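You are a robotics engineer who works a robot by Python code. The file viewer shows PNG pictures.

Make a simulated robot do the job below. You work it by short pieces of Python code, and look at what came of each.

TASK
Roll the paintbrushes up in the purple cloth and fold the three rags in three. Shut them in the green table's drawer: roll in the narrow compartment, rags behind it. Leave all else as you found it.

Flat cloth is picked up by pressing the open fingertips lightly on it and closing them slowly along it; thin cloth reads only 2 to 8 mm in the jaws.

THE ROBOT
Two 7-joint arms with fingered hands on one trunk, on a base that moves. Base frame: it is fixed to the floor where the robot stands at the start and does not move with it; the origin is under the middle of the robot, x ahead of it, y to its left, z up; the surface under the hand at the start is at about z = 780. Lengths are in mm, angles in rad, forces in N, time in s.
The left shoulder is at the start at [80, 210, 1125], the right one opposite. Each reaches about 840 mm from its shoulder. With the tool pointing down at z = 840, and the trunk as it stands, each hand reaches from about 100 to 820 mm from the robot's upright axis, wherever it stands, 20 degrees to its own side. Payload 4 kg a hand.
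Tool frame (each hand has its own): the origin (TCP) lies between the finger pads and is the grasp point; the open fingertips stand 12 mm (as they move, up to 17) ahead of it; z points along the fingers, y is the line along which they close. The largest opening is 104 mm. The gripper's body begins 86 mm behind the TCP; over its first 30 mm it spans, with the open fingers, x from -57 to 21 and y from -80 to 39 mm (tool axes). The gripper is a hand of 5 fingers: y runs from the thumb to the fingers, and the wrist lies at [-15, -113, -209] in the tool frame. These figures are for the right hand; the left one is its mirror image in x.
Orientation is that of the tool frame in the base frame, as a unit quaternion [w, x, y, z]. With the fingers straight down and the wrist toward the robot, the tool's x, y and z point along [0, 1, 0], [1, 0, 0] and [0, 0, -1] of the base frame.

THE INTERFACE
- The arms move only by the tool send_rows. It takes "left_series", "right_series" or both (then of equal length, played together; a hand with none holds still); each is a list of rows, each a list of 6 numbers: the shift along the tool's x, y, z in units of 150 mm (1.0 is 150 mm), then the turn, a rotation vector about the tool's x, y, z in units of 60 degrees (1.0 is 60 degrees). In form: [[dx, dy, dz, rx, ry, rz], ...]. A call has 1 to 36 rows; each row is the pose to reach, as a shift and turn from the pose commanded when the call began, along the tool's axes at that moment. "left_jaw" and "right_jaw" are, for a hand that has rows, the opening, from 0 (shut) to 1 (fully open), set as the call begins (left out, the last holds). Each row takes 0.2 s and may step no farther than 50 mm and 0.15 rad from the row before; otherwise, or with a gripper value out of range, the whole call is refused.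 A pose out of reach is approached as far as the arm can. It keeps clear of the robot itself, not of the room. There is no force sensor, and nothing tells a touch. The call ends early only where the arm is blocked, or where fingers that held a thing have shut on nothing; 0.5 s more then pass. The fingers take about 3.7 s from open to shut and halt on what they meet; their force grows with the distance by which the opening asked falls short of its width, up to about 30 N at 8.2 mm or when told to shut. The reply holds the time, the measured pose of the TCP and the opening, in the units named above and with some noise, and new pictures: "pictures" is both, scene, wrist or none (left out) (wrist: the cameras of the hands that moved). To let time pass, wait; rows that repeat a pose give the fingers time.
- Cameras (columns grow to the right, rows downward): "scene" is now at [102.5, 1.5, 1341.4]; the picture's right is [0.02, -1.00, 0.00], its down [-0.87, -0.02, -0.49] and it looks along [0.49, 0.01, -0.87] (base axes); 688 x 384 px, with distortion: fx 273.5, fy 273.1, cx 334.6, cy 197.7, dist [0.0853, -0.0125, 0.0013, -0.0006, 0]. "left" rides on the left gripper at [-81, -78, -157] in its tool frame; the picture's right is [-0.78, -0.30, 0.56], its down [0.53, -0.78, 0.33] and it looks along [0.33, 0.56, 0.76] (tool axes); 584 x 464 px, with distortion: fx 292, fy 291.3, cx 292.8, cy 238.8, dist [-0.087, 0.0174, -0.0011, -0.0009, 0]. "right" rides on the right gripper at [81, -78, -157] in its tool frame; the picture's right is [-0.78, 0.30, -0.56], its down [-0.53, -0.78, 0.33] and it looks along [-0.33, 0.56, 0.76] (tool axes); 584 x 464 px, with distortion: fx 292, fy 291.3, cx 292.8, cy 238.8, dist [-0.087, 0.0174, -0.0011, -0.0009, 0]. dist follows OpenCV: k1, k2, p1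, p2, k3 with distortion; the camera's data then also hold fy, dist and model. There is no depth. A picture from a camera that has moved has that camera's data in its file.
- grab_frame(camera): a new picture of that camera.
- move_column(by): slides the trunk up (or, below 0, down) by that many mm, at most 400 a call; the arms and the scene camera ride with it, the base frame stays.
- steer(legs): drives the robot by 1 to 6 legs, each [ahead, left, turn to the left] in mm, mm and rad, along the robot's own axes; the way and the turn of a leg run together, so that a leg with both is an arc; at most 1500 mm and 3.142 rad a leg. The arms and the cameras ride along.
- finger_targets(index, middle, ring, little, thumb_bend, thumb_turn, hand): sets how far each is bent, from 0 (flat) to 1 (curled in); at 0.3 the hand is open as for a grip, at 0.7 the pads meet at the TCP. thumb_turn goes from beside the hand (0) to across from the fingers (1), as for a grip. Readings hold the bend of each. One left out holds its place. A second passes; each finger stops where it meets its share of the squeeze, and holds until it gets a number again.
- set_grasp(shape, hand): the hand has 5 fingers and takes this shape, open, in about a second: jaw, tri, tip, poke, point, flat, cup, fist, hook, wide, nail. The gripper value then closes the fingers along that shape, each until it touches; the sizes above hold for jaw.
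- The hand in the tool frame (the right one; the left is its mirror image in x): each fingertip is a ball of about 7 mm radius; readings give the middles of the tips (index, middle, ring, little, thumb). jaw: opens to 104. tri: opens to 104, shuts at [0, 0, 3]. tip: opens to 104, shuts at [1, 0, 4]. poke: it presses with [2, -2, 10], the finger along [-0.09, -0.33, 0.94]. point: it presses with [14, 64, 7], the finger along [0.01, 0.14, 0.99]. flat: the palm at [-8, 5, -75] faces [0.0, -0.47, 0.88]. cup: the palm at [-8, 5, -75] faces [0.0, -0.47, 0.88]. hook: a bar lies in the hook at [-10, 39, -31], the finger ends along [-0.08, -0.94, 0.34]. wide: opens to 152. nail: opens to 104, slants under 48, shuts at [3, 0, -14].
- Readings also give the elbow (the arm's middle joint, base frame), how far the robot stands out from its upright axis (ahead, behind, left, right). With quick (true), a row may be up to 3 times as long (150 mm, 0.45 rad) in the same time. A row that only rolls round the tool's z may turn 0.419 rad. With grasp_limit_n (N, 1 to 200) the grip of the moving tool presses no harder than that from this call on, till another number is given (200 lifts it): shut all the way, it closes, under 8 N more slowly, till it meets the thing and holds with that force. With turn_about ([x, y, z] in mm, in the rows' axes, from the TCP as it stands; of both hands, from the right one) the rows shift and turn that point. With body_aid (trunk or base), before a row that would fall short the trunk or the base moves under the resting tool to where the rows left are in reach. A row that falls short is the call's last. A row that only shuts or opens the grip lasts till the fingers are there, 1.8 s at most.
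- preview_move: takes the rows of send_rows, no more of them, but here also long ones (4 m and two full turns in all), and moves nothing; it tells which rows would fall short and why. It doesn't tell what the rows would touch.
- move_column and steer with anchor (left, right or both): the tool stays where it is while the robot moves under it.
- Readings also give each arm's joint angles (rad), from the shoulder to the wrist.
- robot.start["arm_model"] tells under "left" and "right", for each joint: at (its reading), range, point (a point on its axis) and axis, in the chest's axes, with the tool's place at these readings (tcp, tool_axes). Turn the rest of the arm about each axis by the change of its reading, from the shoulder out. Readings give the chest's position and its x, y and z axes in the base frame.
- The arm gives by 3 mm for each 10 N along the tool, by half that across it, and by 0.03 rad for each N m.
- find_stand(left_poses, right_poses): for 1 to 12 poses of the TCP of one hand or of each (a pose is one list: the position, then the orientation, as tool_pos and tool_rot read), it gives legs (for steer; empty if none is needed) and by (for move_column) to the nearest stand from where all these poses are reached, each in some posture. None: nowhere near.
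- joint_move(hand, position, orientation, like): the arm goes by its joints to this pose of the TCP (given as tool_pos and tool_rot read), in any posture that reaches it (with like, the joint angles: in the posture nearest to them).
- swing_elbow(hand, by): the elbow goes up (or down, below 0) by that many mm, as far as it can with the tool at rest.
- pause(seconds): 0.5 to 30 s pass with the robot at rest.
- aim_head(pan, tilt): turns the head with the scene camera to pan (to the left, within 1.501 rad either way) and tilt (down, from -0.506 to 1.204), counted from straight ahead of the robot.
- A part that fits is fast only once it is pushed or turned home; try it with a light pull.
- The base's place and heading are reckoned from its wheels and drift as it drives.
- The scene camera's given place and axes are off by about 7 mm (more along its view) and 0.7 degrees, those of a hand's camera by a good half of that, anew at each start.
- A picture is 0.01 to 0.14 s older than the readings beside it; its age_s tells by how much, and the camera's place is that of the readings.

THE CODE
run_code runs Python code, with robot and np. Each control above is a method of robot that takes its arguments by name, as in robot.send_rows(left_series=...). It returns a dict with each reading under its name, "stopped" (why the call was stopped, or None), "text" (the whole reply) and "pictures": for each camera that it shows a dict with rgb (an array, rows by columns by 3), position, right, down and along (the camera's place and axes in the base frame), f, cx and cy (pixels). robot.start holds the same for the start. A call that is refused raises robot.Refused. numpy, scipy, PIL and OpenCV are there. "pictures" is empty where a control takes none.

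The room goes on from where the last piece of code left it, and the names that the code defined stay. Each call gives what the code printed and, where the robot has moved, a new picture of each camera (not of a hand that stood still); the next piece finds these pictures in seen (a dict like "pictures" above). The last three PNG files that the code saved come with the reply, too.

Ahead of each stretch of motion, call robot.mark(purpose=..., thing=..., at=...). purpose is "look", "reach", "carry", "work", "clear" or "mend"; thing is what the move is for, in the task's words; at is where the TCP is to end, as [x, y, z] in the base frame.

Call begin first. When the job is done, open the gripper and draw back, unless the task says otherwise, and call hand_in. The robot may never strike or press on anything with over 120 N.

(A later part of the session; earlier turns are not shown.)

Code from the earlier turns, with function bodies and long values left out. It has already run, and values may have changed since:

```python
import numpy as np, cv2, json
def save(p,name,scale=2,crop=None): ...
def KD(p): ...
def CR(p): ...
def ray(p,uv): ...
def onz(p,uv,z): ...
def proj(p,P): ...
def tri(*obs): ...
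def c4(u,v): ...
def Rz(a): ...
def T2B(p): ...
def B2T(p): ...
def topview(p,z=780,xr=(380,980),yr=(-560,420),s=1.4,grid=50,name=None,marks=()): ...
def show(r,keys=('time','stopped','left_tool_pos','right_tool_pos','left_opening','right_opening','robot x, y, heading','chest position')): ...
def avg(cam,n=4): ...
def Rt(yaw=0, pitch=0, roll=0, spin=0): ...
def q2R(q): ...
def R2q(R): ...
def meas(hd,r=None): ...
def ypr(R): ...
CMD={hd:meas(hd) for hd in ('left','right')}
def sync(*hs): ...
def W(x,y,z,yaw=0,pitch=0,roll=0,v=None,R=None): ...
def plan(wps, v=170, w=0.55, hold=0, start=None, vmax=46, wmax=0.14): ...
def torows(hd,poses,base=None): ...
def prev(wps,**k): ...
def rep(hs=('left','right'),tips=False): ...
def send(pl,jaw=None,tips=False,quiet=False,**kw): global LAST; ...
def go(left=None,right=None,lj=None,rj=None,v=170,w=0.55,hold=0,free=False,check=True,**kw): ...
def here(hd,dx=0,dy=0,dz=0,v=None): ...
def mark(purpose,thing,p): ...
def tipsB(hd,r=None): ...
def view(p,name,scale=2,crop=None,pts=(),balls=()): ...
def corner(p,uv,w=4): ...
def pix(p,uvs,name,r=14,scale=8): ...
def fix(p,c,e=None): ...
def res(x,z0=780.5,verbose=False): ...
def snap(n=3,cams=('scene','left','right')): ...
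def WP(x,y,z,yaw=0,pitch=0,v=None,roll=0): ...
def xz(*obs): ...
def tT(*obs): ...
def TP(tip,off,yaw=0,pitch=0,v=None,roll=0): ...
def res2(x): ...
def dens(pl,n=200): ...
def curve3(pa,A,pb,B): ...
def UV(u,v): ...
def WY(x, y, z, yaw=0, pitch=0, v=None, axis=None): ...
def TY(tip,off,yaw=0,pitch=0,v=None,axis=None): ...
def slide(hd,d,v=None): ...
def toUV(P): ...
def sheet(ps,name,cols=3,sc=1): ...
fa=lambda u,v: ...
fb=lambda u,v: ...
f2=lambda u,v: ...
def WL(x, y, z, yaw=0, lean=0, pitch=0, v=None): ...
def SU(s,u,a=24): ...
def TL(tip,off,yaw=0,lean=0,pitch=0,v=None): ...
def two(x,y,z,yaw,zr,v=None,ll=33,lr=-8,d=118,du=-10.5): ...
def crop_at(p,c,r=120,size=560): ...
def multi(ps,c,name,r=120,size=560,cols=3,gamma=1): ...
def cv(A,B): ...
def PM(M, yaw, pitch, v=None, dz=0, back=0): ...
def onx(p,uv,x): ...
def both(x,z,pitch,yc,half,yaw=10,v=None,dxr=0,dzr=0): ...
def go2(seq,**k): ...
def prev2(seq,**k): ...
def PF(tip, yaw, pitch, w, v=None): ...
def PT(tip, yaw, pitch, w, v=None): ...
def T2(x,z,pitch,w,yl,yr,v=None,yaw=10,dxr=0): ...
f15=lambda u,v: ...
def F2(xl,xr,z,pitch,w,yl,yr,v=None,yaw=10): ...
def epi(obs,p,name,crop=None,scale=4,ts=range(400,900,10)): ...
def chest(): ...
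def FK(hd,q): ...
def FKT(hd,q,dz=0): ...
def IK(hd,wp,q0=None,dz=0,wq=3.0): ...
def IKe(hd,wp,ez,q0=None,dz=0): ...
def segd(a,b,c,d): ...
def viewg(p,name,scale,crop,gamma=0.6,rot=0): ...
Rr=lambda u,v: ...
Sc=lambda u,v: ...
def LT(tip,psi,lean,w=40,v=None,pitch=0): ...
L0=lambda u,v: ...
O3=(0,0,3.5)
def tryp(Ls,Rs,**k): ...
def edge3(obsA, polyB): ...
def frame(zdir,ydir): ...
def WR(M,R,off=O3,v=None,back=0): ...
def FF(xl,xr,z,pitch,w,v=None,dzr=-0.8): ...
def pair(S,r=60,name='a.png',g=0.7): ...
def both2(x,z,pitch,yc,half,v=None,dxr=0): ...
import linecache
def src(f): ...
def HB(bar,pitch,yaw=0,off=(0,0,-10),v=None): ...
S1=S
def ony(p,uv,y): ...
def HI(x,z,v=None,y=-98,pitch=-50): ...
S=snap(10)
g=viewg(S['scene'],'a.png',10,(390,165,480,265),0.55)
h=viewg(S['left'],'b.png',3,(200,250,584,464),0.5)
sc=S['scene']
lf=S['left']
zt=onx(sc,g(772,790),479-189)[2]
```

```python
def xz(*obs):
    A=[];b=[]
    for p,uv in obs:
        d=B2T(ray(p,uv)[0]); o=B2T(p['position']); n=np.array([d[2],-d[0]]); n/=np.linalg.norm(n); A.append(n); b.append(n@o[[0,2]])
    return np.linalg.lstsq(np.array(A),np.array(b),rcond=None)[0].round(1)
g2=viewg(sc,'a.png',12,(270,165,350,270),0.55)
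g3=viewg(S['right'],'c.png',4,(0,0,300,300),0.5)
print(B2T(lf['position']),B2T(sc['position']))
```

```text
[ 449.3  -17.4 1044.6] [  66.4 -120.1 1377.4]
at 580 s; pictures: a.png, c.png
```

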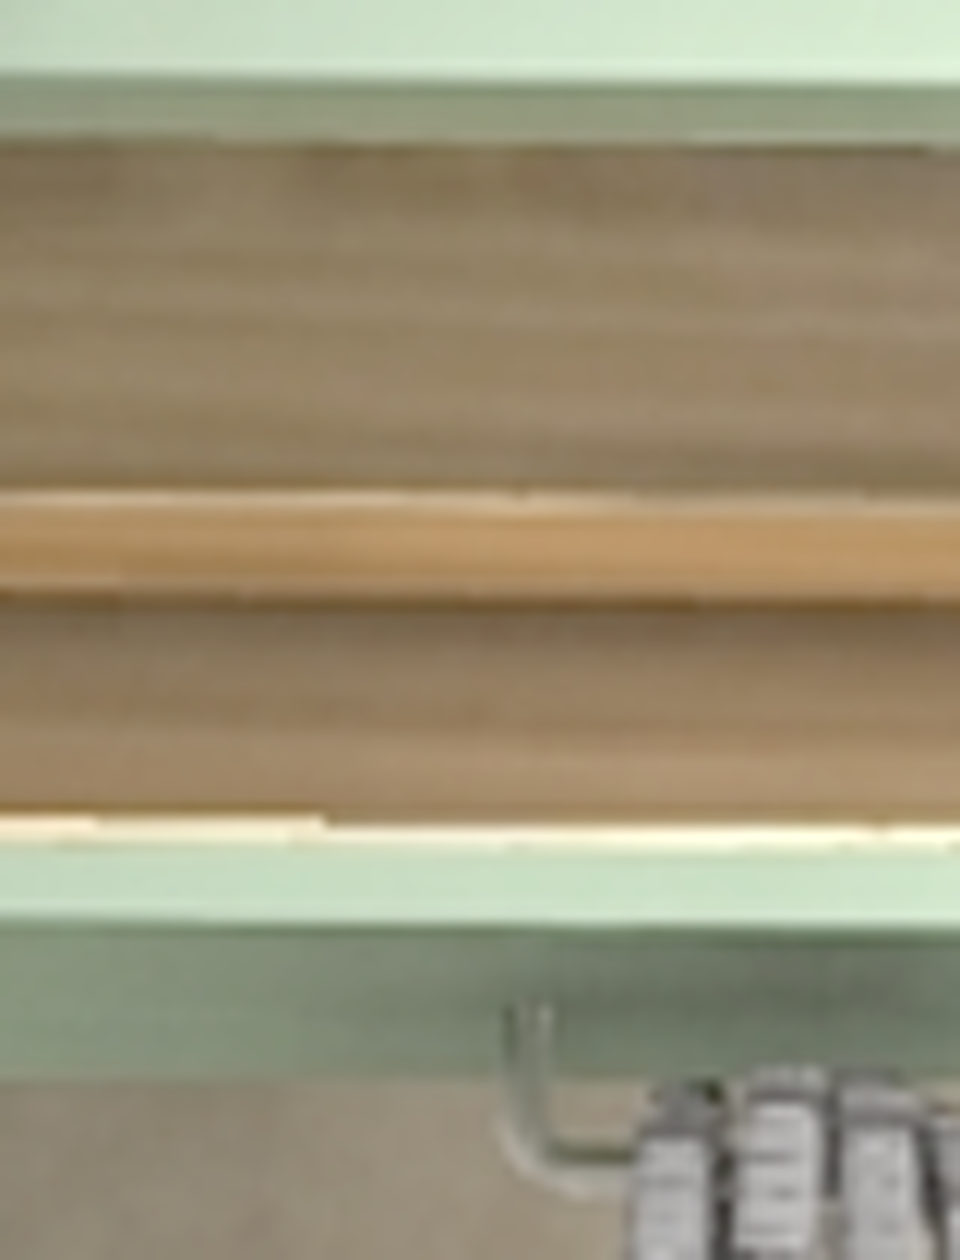

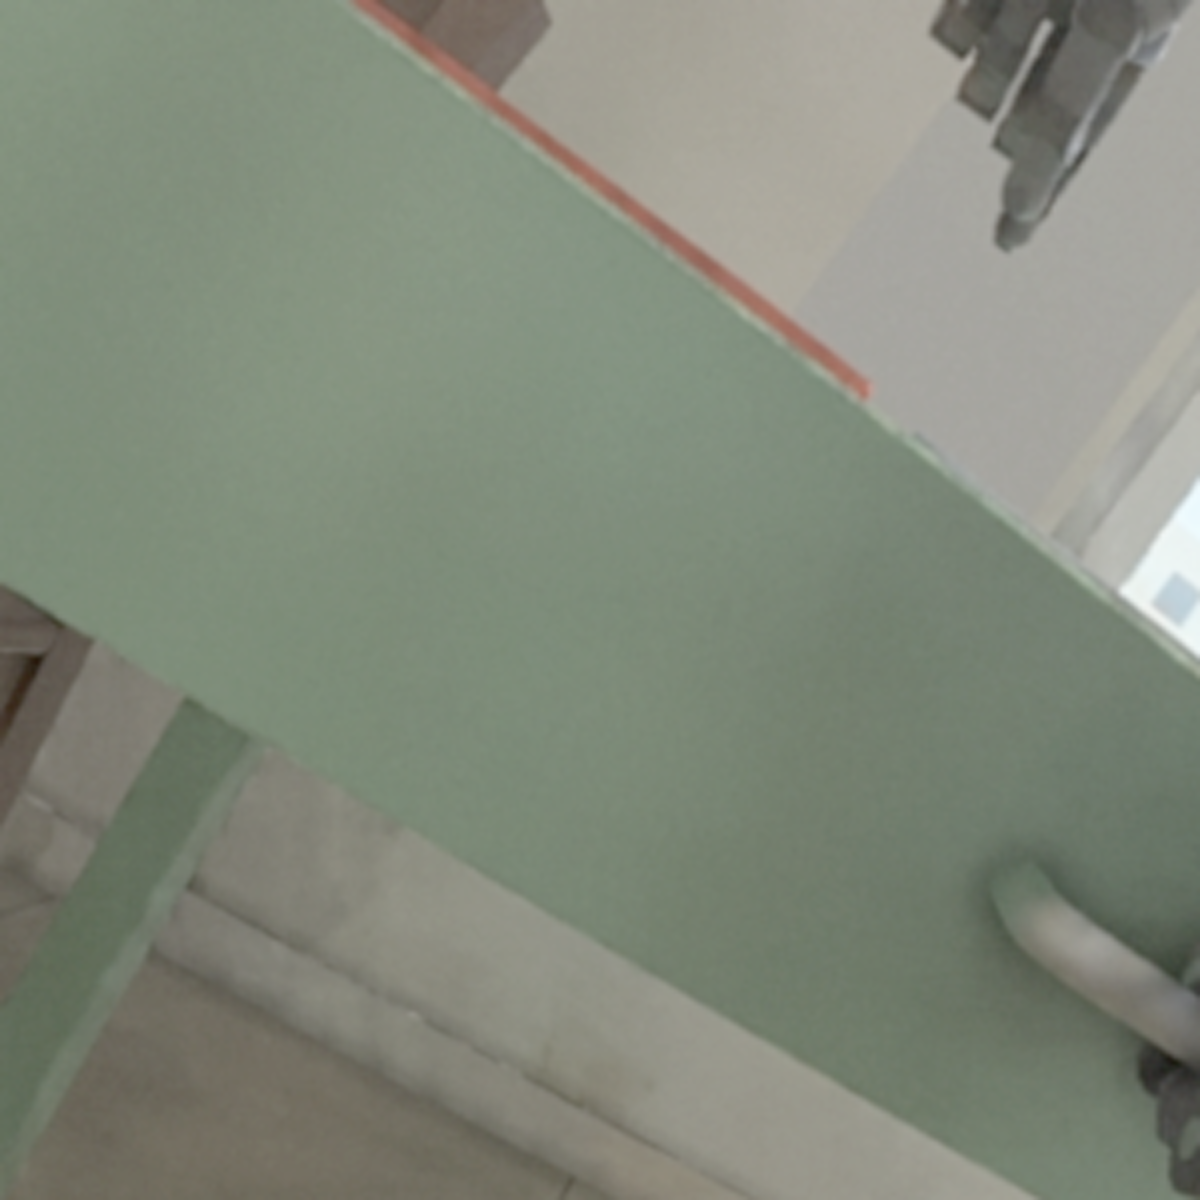

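```python
rt=S['right']
print('front top',xz((sc,g2(480,927)),(rt,g3(1000,520))),'front bottom',xz((sc,g2(300,1080)),(rt,g3(700,1003))),'root',tT((sc,g2(530,1005)),(rt,g3(1020,880))))
print('table edge',xz((sc,g2(480,78)),(lf,h(600,318))),xz((sc,g2(480,146)),(lf,h(600,336))))
print('div top rear',xz((sc,g2(400,490)),(lf,h(800,499))),'div top front',xz((sc,g2(400,510)),(lf,h(800,521))))
for nm,v in (('front top far',848),('inner front top',824),('div foot',596)):
    print(nm,[B2T(onz(sc,g2(400,v),z)).round(1).tolist() for z in (755,745,735,680,670,660)])
for z in (660,670,680):
    print(z,'left wall foot',B2T(onz(lf,h(245,495),z)).round(1),B2T(onz(lf,h(280,630),z)).round(1),'div rear foot',B2T(onz(lf,h(800,490),z)).round(1))
for z in (750,745,740,735):
    print(z,'left wall top',B2T(onz(lf,h(165,525),z)).round(1),B2T(onz(lf,h(133,540),z)).round(1))
```

```text
front top [292.1 751.9] front bottom [291.4 652.7] root (array([292.7, -62.6, 702.8]), [0.4, 0.4])
table edge [476.2 782.3] [474.2 758.4]
div top rear [412.8 707.8] div top front [407.5 708. ]
front top far [[307.3, -39.4, 755.0], [311.2, -38.1, 745.0], [315.1, -36.8, 735.0], [336.4, -29.7, 680.0], [340.3, -28.4, 670.0], [344.1, -27.1, 660.0]]
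inner front top [[312.5, -39.0, 755.0], [316.4, -37.7, 745.0], [320.4, -36.4, 735.0], [342.1, -29.3, 680.0], [346.1, -28.0, 670.0], [350.0, -26.7, 660.0]]
div foot [[363.3, -35.2, 755.0], [368.1, -33.8, 745.0], [372.9, -32.5, 735.0], [399.1, -25.0, 680.0], [403.9, -23.6, 670.0], [408.7, -22.2, 660.0]]
660 left wall foot [477.5 170.4 660. ] [425.6 171.  660. ] div rear foot [410.1 -34.4 660. ]
670 left wall foot [476.8 165.5 670. ] [426.3 166.1 670. ] div rear foot [411.2 -33.9 670. ]
680 left wall foot [476.  160.6 680. ] [426.9 161.2 680. ] div rear foot [412.2 -33.5 680. ]
750 left wall top [470.9 158.  750. ] [470.  171.4 750. ]
745 left wall top [471.3 161.  745. ] [470.3 174.6 745. ]
740 left wall top [471.7 164.  740. ] [470.7 177.8 740. ]
735 left wall top [472. 167. 735.] [471. 181. 735.]
at 580 s; pictures: none, as the robot has not moved
```

```python
for x in (200,185,170,155,140):
    for pt in (-50,-44):
        print(x,pt,prev({'right':[HI(x,699,40,pitch=pt)]})['text'][:140].replace('\n',' '))
```

```text
200 -50 every row is in reach right fingertips at the last pose, as now bent (base frame): [[215.0, -37.0, 694.0], [217.0, -54.0, 691.0], [224.0, -6
200 -44 every row is in reach right fingertips at the last pose, as now bent (base frame): [[214.0, -37.0, 694.0], [216.0, -54.0, 692.0], [224.0, -6
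185 -50 right hand would fall short: row 11 (row 11: the arm would meet the robot's body; short by 7.0 mm and 0.0 rad; no clear posture reaches the 
185 -44 every row is in reach right fingertips at the last pose, as now bent (base frame): [[200.0, -42.0, 694.0], [202.0, -59.0, 692.0], [210.0, -7
170 -50 right hand would fall short: row 11, 12, 13 (row 11: the arm would meet the robot's body; short by 6.0 mm and 0.0 rad; no clear posture reac
170 -44 right hand would fall short: row 12, 13 (row 12: the arm would meet the robot's body; short by 10.0 mm and 0.017 rad; no clear posture reach
155 -50 right hand would fall short: row 11, 12, 13, 14, 15 (row 11: the arm would meet the robot's body; short by 6.0 mm and 0.0 rad; no clear post
155 -44 right hand would fall short: row 12, 13, 14, 15 (row 12: the arm would meet the robot's body; short by 10.0 mm and 0.017 rad; no clear postu
140 -50 right hand would fall short: row 11, 12, 13, 14, 15, 16, 17 (row 11: the arm would meet the robot's body; short by 5.0 mm and 0.0 rad; no cl
140 -44 right hand would fall short: row 12, 13, 14, 15, 16, 17 (row 12: the arm would meet the robot's body; short by 10.0 mm and 0.0 rad; no clear
at 580 s; pictures: scene
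```

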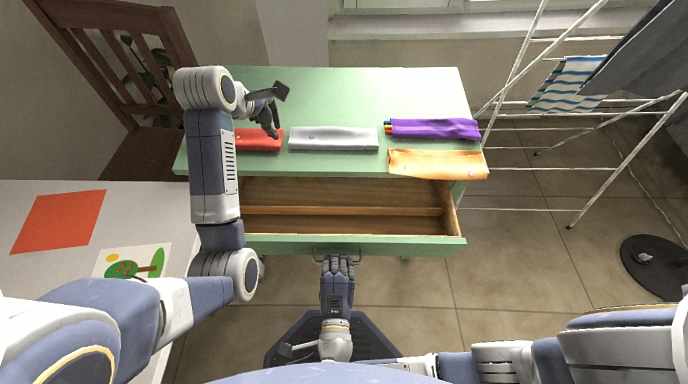

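```python
print(prev({'right':[HI(200,699,40),HI(200,725,40),HI(205,760,60),HI(240,830,80,y=-200,pitch=-35),HI(330,880,80,y=-330,pitch=-15)]})['text'][:200])
mark('work','drawer',HI(200,699)['p'])
for x in (236,200):
    go(right=[HI(x,699,35)],tips=True)
    e=meas('right')[0]-CMD['right'][0]
    if e[0]>7: print('resists',e); break
S=snap(8); view(S['scene'],'a.png')
```

```text
every row is in reach
right fingertips at the last pose, as now bent (base frame): [[405.0, -222.0, 879.0], [406.0, -239.0, 878.0], [416.0, -253.0, 883.0], [424.0, -268.0, 896.0], [397.0, -229.0, 883.
t=581.9 
  right pos [ 221.  -106.2  681.6] ypr [  0.1 -49.7  -0.4] err [ 3.9 -1.7 -1.6] open 7.2 q [-1.53, -0.1, -0.26, 1.13, -1.43, -1.74, 2.13] elbow [  47. -380.  868.]
    tips [[6.8, 16.2, 2.9], [-10.2, 11.8, 2.6], [-28.1, 19.0, -0.5], [-43.3, 24.6, -11.2], [1.8, 9.8, -2.3]] bend [0.64, 0.67, 0.62, 0.58, 0.73, 1.0]
t=583.3 
  right pos [ 184.9 -106.4  681.8] ypr [  0.2 -49.6  -0.3] err [ 3.7 -1.9 -1.4] open 7.2 q [-1.58, -0.07, -0.36, 1.1, -1.34, -1.87, 2.15] elbow [  51. -369.  866.]
    tips [[6.8, 16.2, 2.9], [-10.2, 11.8, 2.6], [-28.1, 19.0, -0.5], [-43.6, 25.2, -13.2], [1.5, 8.1, -1.3]] bend [0.64, 0.67, 0.62, 0.58, 0.73, 1.0]
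at 583 s; pictures: scene, right, a.png
```

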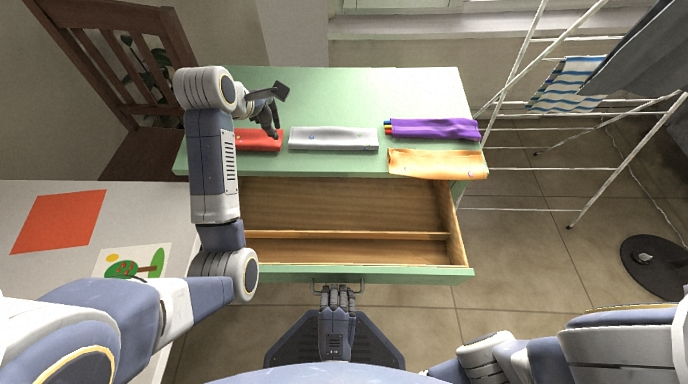

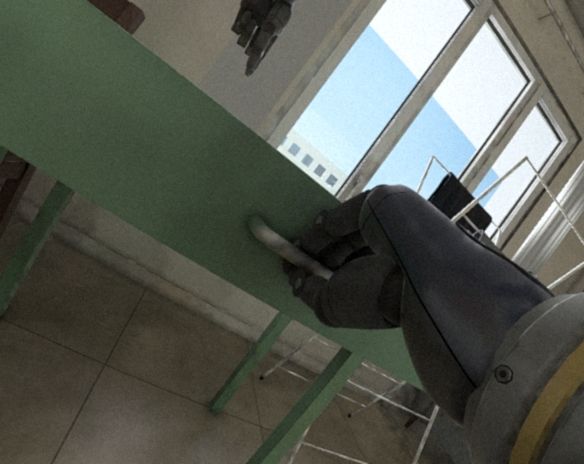

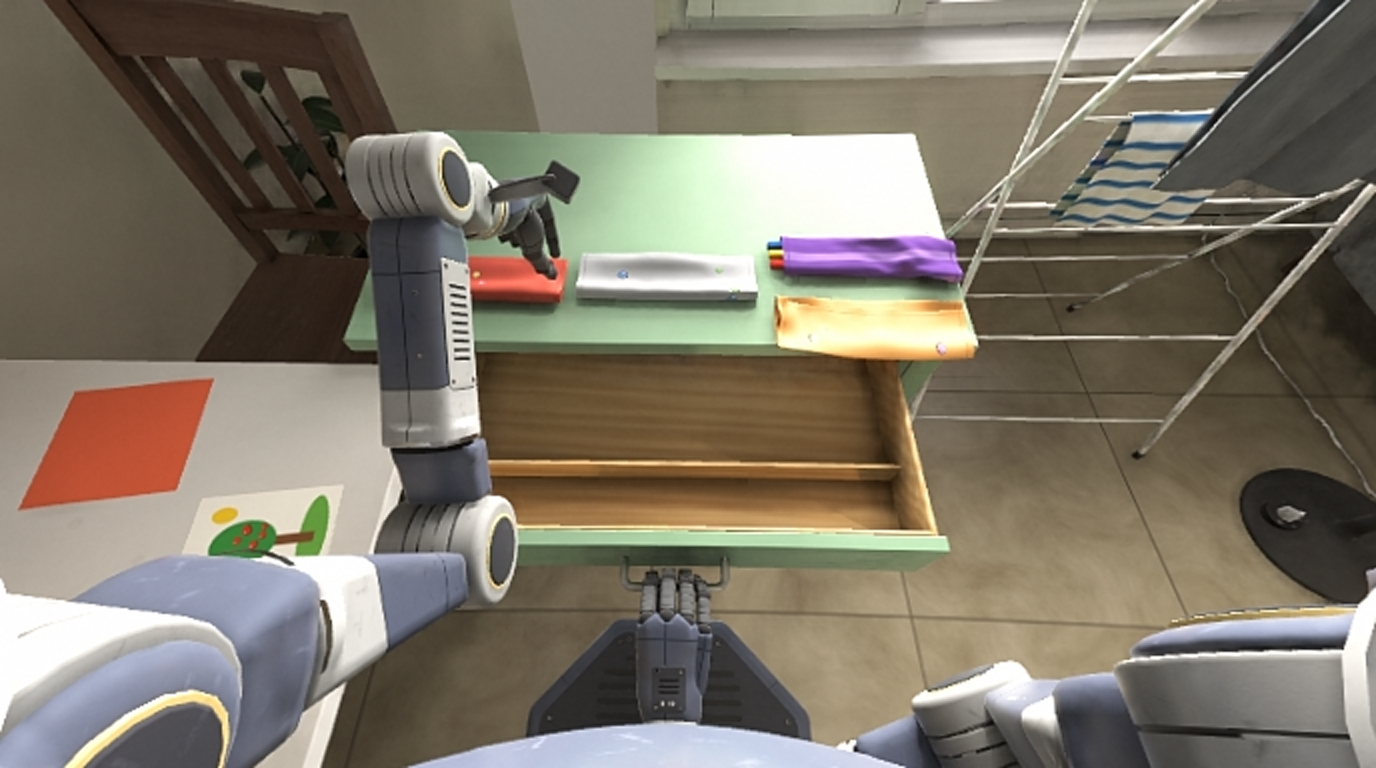

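```python
Rs=[HI(203,725,45),HI(207,765,70),WL(245,-200,810,18,0,-38),WL(320,-320,820,45,0,-28),WL(385,-400,805,70,0,-25)]
Ls=[TL((535,20,878),O3,0,10,0),TL((545,0,878),O3,0,11,0),TL((580,-90,875),O3,0,13,0),TL((612,-190,862),O3,0,15,0),TL((630,-259,835),O3,0,15,0)]
print(prev({'left':Ls,'right':Rs})['text'][:500])
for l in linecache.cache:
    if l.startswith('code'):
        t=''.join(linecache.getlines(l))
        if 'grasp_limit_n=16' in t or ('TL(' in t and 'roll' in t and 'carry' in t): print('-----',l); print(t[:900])
```

```text
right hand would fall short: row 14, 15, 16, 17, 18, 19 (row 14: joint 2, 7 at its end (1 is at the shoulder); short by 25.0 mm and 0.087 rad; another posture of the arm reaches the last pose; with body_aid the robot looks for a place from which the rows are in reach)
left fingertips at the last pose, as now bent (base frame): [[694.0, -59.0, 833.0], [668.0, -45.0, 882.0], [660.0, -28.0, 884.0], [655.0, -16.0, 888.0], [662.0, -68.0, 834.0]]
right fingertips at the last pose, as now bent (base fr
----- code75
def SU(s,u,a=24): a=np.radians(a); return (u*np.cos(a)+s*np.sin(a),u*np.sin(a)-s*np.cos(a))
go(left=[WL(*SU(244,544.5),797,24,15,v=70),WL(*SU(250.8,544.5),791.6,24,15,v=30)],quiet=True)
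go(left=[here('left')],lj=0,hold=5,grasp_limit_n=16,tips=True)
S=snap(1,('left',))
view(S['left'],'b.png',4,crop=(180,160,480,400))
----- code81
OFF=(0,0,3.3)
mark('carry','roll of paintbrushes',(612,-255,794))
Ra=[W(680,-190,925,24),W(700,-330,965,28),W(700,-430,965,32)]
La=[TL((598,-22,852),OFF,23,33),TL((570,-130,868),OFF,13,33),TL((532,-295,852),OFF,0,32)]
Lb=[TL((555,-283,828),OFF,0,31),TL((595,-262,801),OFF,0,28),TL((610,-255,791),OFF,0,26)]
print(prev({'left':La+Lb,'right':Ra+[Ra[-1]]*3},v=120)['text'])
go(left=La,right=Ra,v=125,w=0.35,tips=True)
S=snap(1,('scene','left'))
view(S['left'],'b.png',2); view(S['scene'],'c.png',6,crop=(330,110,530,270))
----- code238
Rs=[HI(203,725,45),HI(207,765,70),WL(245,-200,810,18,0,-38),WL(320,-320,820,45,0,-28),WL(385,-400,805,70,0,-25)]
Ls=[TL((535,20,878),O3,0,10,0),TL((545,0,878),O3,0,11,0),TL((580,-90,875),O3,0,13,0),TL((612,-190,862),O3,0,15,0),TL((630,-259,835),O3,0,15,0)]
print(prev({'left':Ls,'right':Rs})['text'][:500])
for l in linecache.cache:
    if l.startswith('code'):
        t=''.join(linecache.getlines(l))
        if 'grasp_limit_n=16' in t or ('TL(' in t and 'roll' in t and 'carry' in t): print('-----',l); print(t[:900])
at 583 s; pictures: scene
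```

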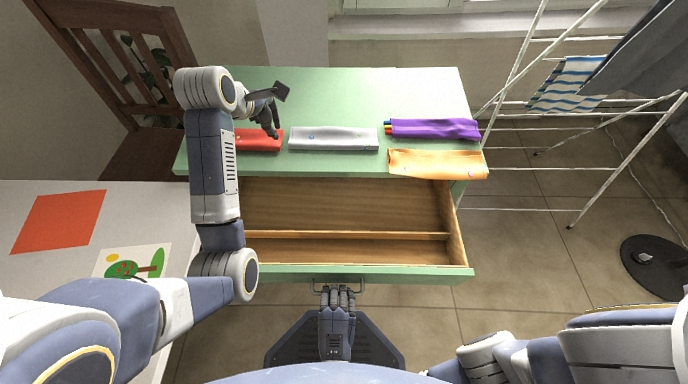

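```python
opts={
'a':[HI(203,725,45),HI(207,765,70),WL(270,-170,825,3,0,-30),WL(350,-300,835,20,0,-12),WL(370,-390,820,55,0,-10)],
'b':[HI(203,725,45),HI(207,765,70),WL(270,-170,825,3,0,-30),WL(350,-300,835,20,0,-12),WL(370,-390,820,70,0,-15)],
'c':[HI(203,725,45),HI(207,765,70),WL(270,-170,825,3,0,-30),WL(360,-280,835,20,0,-12),WL(385,-380,815,60,0,-22)],
'd':[HI(203,725,45),HI(207,765,70),WL(270,-170,825,3,0,-30),WL(360,-280,835,20,0,-12),WL(385,-380,815,45,0,-20)],
}
for k,Rs in opts.items():
    print(k,prev({'left':Ls,'right':Rs})['text'][:200].replace('\n',' '))
    w=Rs[-1]; cam=w['p']+w['R']@[81,-78,-157]
    # where would the roll's left end and the left hand fall in the right camera?
    C=w['R']@np.array([[-0.78,0.30,-0.56],[-0.53,-0.78,0.33],[-0.33,0.56,0.76]]).T
    out=[]
    for P in [(291,0,672),(291,-250,672),(291,0,800),(630,-259,800),(500,-100,850)]:
        c=C.T@(np.array(P)-cam); out.append((c[:2]/c[2]*292+[292,238]).round().tolist())
    print('   cam',cam.round(),out)
```

```text
a every row is in reach left fingertips at the last pose, as now bent (base frame): [[694.0, -59.0, 833.0], [668.0, -45.0, 882.0], [660.0, -28.0, 884.0], [655.0, -16.0, 888.0], [662.0, -68.0, 834.0]] ri
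   cam [ 244. -429.  961.] [[90.0, 48.0], [98.0, 213.0], [110.0, -64.0], [392.0, 192.0], [318.0, 51.0]]
b every row is in reach left fingertips at the last pose, as now bent (base frame): [[694.0, -59.0, 833.0], [668.0, -45.0, 882.0], [660.0, -28.0, 884.0], [655.0, -16.0, 888.0], [662.0, -68.0, 834.0]] ri
   cam [ 254. -471.  951.] [[161.0, 94.0], [131.0, 216.0], [196.0, 15.0], [411.0, 244.0], [349.0, 110.0]]
c every row is in reach left fingertips at the last pose, as now bent (base frame): [[694.0, -59.0, 833.0], [668.0, -45.0, 882.0], [660.0, -28.0, 884.0], [655.0, -16.0, 888.0], [662.0, -68.0, 834.0]] ri
   cam [ 249. -453.  931.] [[83.0, 96.0], [70.0, 241.0], [115.0, 2.0], [376.0, 229.0], [299.0, 101.0]]
d every row is in reach left fingertips at the last pose, as now bent (base frame): [[694.0, -59.0, 833.0], [668.0, -45.0, 882.0], [660.0, -28.0, 884.0], [655.0, -16.0, 888.0], [662.0, -68.0, 834.0]] ri
   cam [ 238. -413.  936.] [[-20.0, 64.0], [25.0, 259.0], [-9.0, -71.0], [347.0, 189.0], [255.0, 55.0]]
at 583 s; pictures: scene
```

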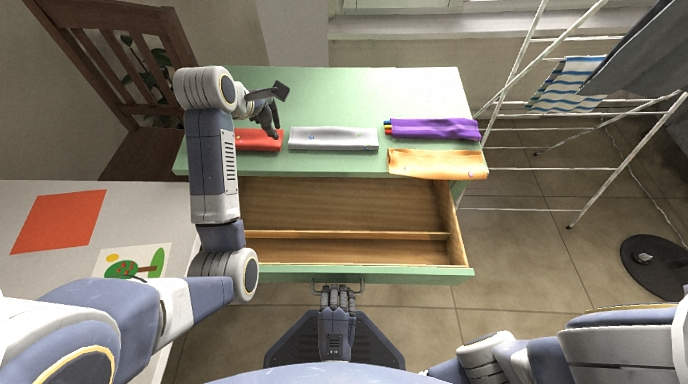

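```python
Rs=[HI(203,725,45),HI(207,765,70),WL(270,-170,825,3,0,-30),WL(360,-300,840,22,0,-12),WL(420,-405,830,75,0,-18)]
t=prev({'left':Ls,'right':Rs})['text']; print(t[:200])
assert t.startswith('every row')
mark('clear','drawer handle',(420,-405,830))
go(right=[HI(203,699,10)],rj=36,hold=4,tips=True)
mark('reach','roll of paintbrushes',(630,-259,835))
go(Ls,Rs,lj=62,v=150,w=0.6,tips=True)
S=snap(6); S3=S
view(S['scene'],'a.png'); view(S['left'],'b.png'); view(S['right'],'c.png')
```

```text
every row is in reach
left fingertips at the last pose, as now bent (base frame): [[694.0, -59.0, 833.0], [668.0, -45.0, 882.0], [660.0, -28.0, 884.0], [655.0, -16.0, 888.0], [662.0, -68.0, 834.0]]
ri
t=584.8 
  right pos [ 183.7 -104.3  682.7] ypr [ -0.2 -49.9   0.1] err [-0.4  0.2 -0.5] open 38.4 q [-1.58, -0.06, -0.36, 1.1, -1.34, -1.88, 2.15] elbow [  51. -368.  866.]
    tips [[6.4, 26.7, 4.1], [-8.9, 25.5, 4.0], [-27.8, 25.7, 0.3], [-42.5, 27.7, -12.3], [0.9, -24.9, 3.4]] bend [0.56, 0.56, 0.56, 0.56, 0.56, 1.0]
t=590.7 
  left pos [ 631.  -257.8  837. ] ypr [ -0.    0.1 -14.9] err [ 1.   0.3 -1.4] open 61.2 q [-0.54, 1.05, 0.01, 0.59, -0.16, -0.96, 0.66] elbow [257. -38. 996.]
    tips [[-0.2, 37.0, 4.2], [7.9, -4.8, -47.6], [25.5, -7.3, -55.6], [35.3, -7.2, -61.8], [-0.2, -39.3, 3.3]] bend [0.46, 0.93, 0.95, 0.96, 0.47, 1.0]
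  right pos [ 419.7 -405.6  829.5] ypr [ 75.1 -18.2  -0.1] err [-0.3 -0.6 -0.5] open 38.4 q [-1.82, -1.0, 1.69, 1.3, 1.95, -1.36, -1.49] elbow [  86. -577.  999.]
    tips [[5.9, 24.8, 4.5], [-8.9, 25.5, 4.0], [-27.8, 25.7, 0.3], [-42.5, 27.7, -12.3], [0.5, -26.6, 2.8]] bend [0.56, 0.56, 0.56, 0.56, 0.55, 1.0]
at 591 s; pictures: scene, right, left, a.png, b.png, c.png
```

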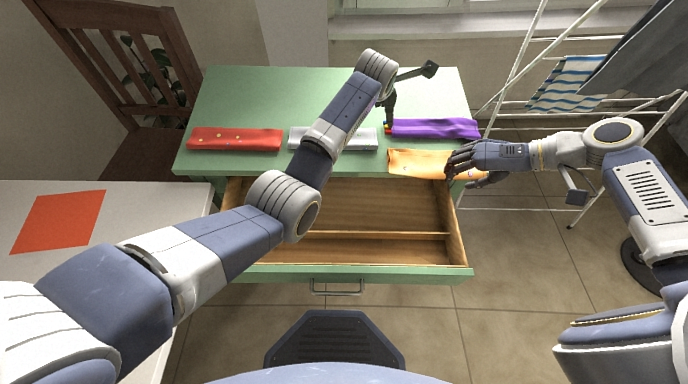

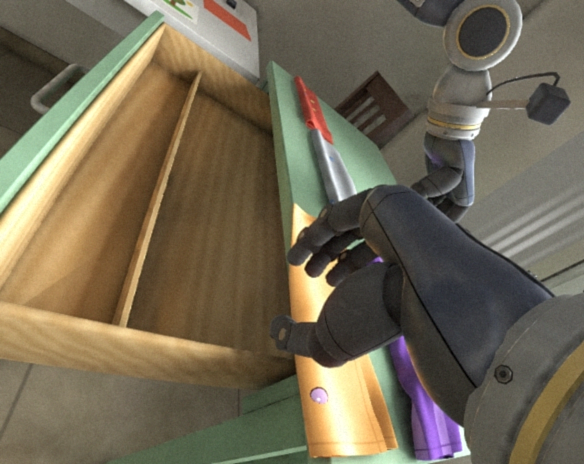

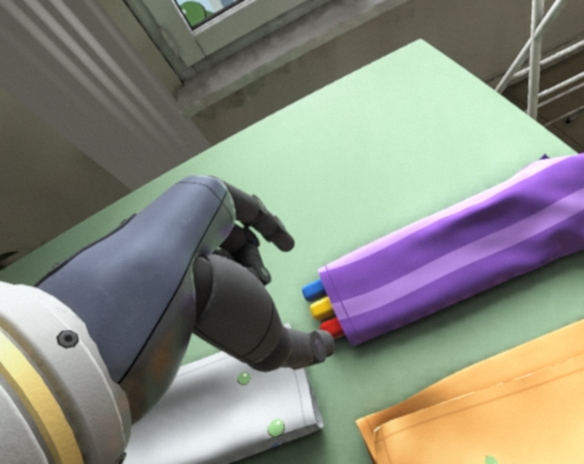

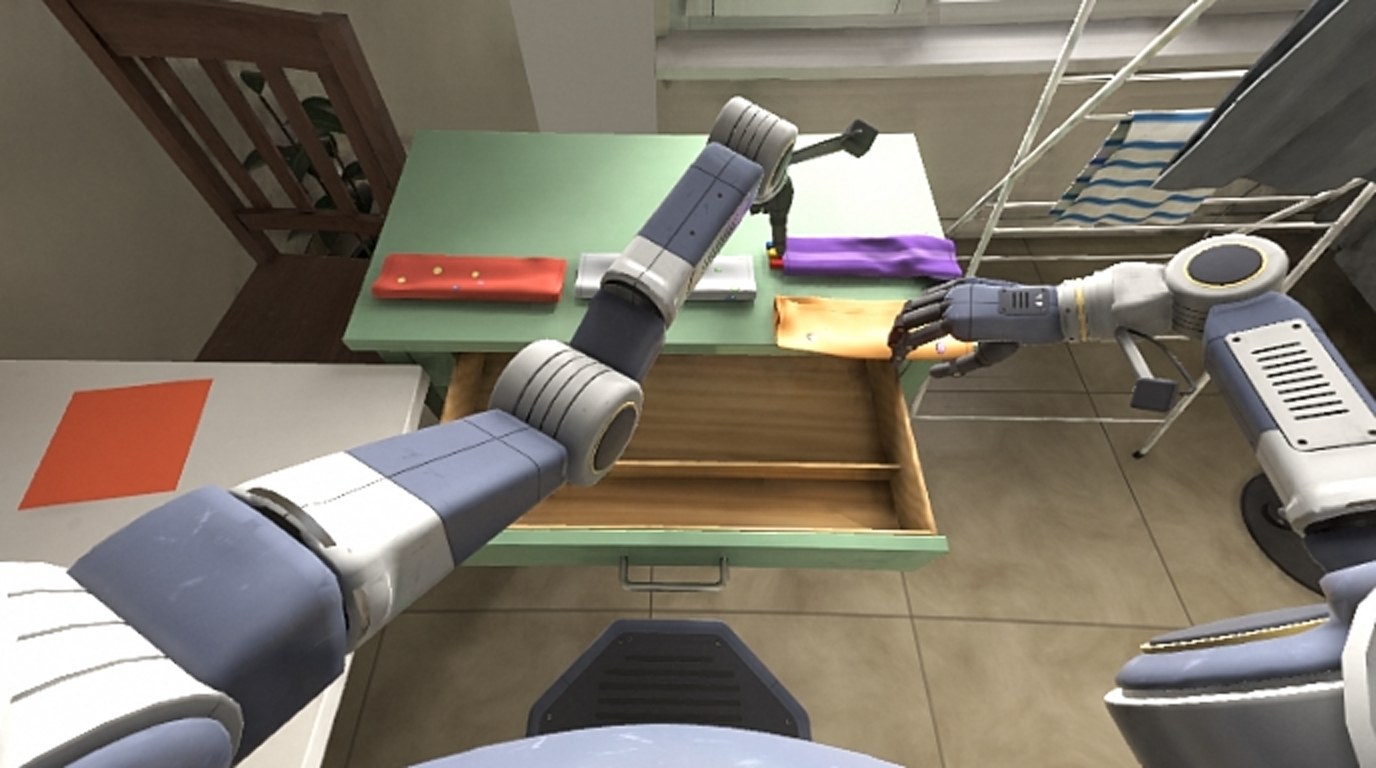

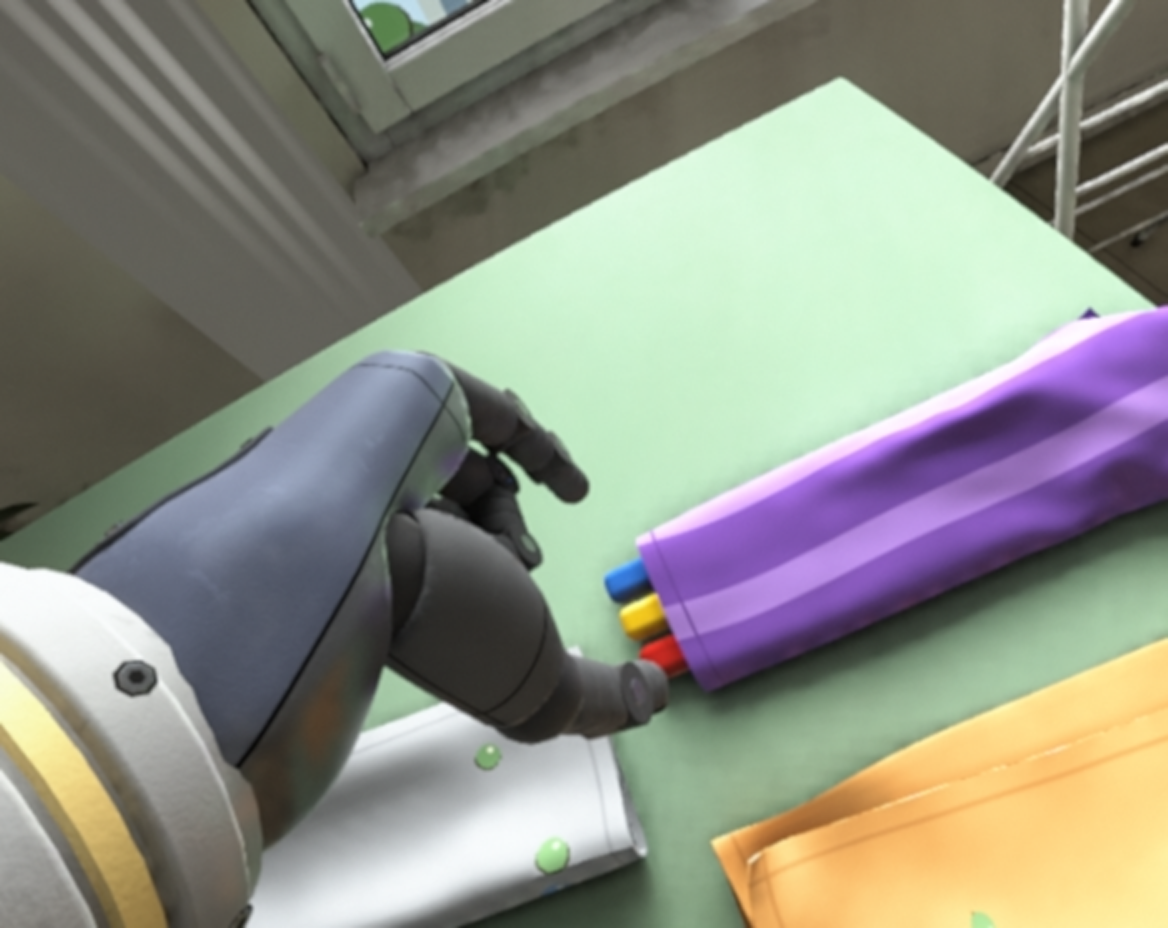

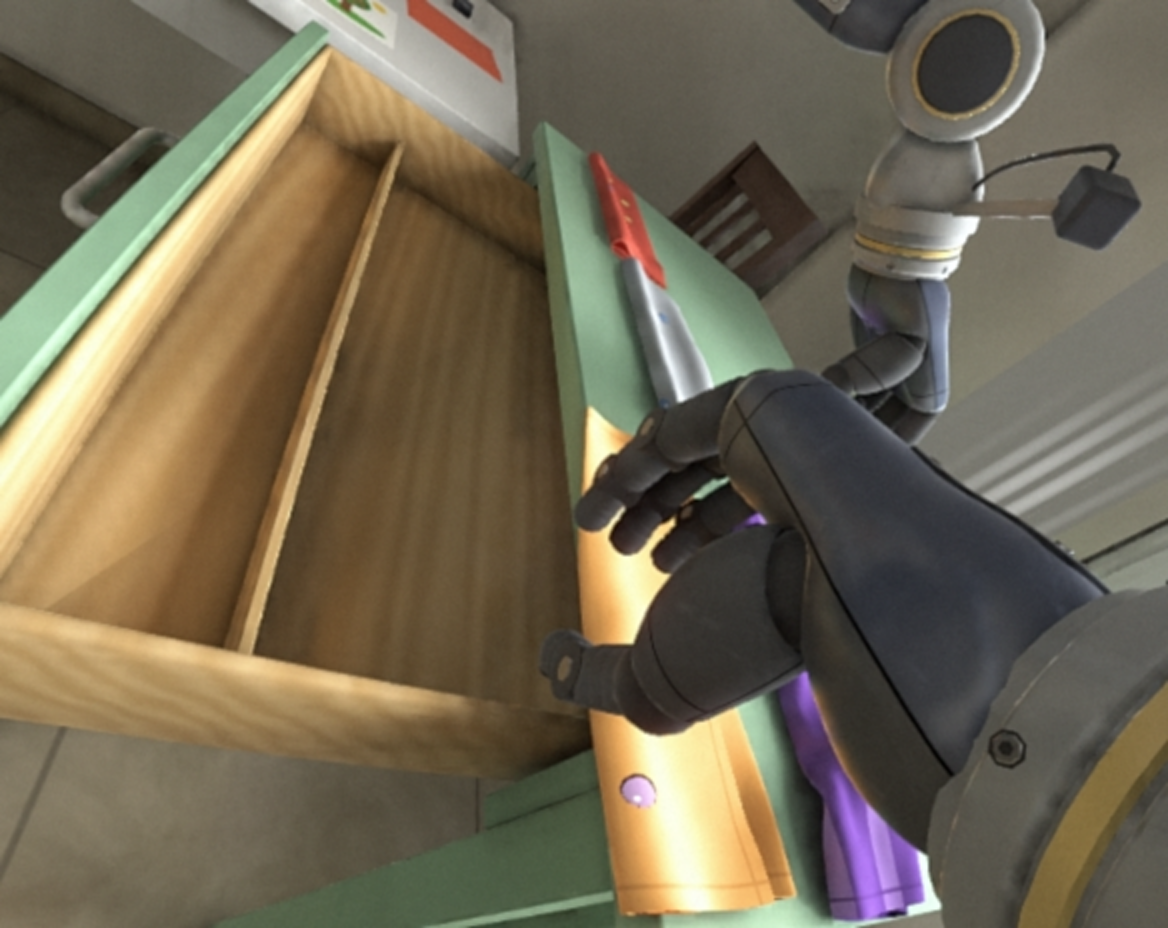

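```python
f=multi([S['left'],S['scene'],S1['left']],(630,-262,790),'a.png',r=50,size=620,gamma=0.7)
g=viewg(S['right'],'b.png',8,(130,0,290,150),0.7)
```

```text
at 591 s; pictures: a.png, b.png
```

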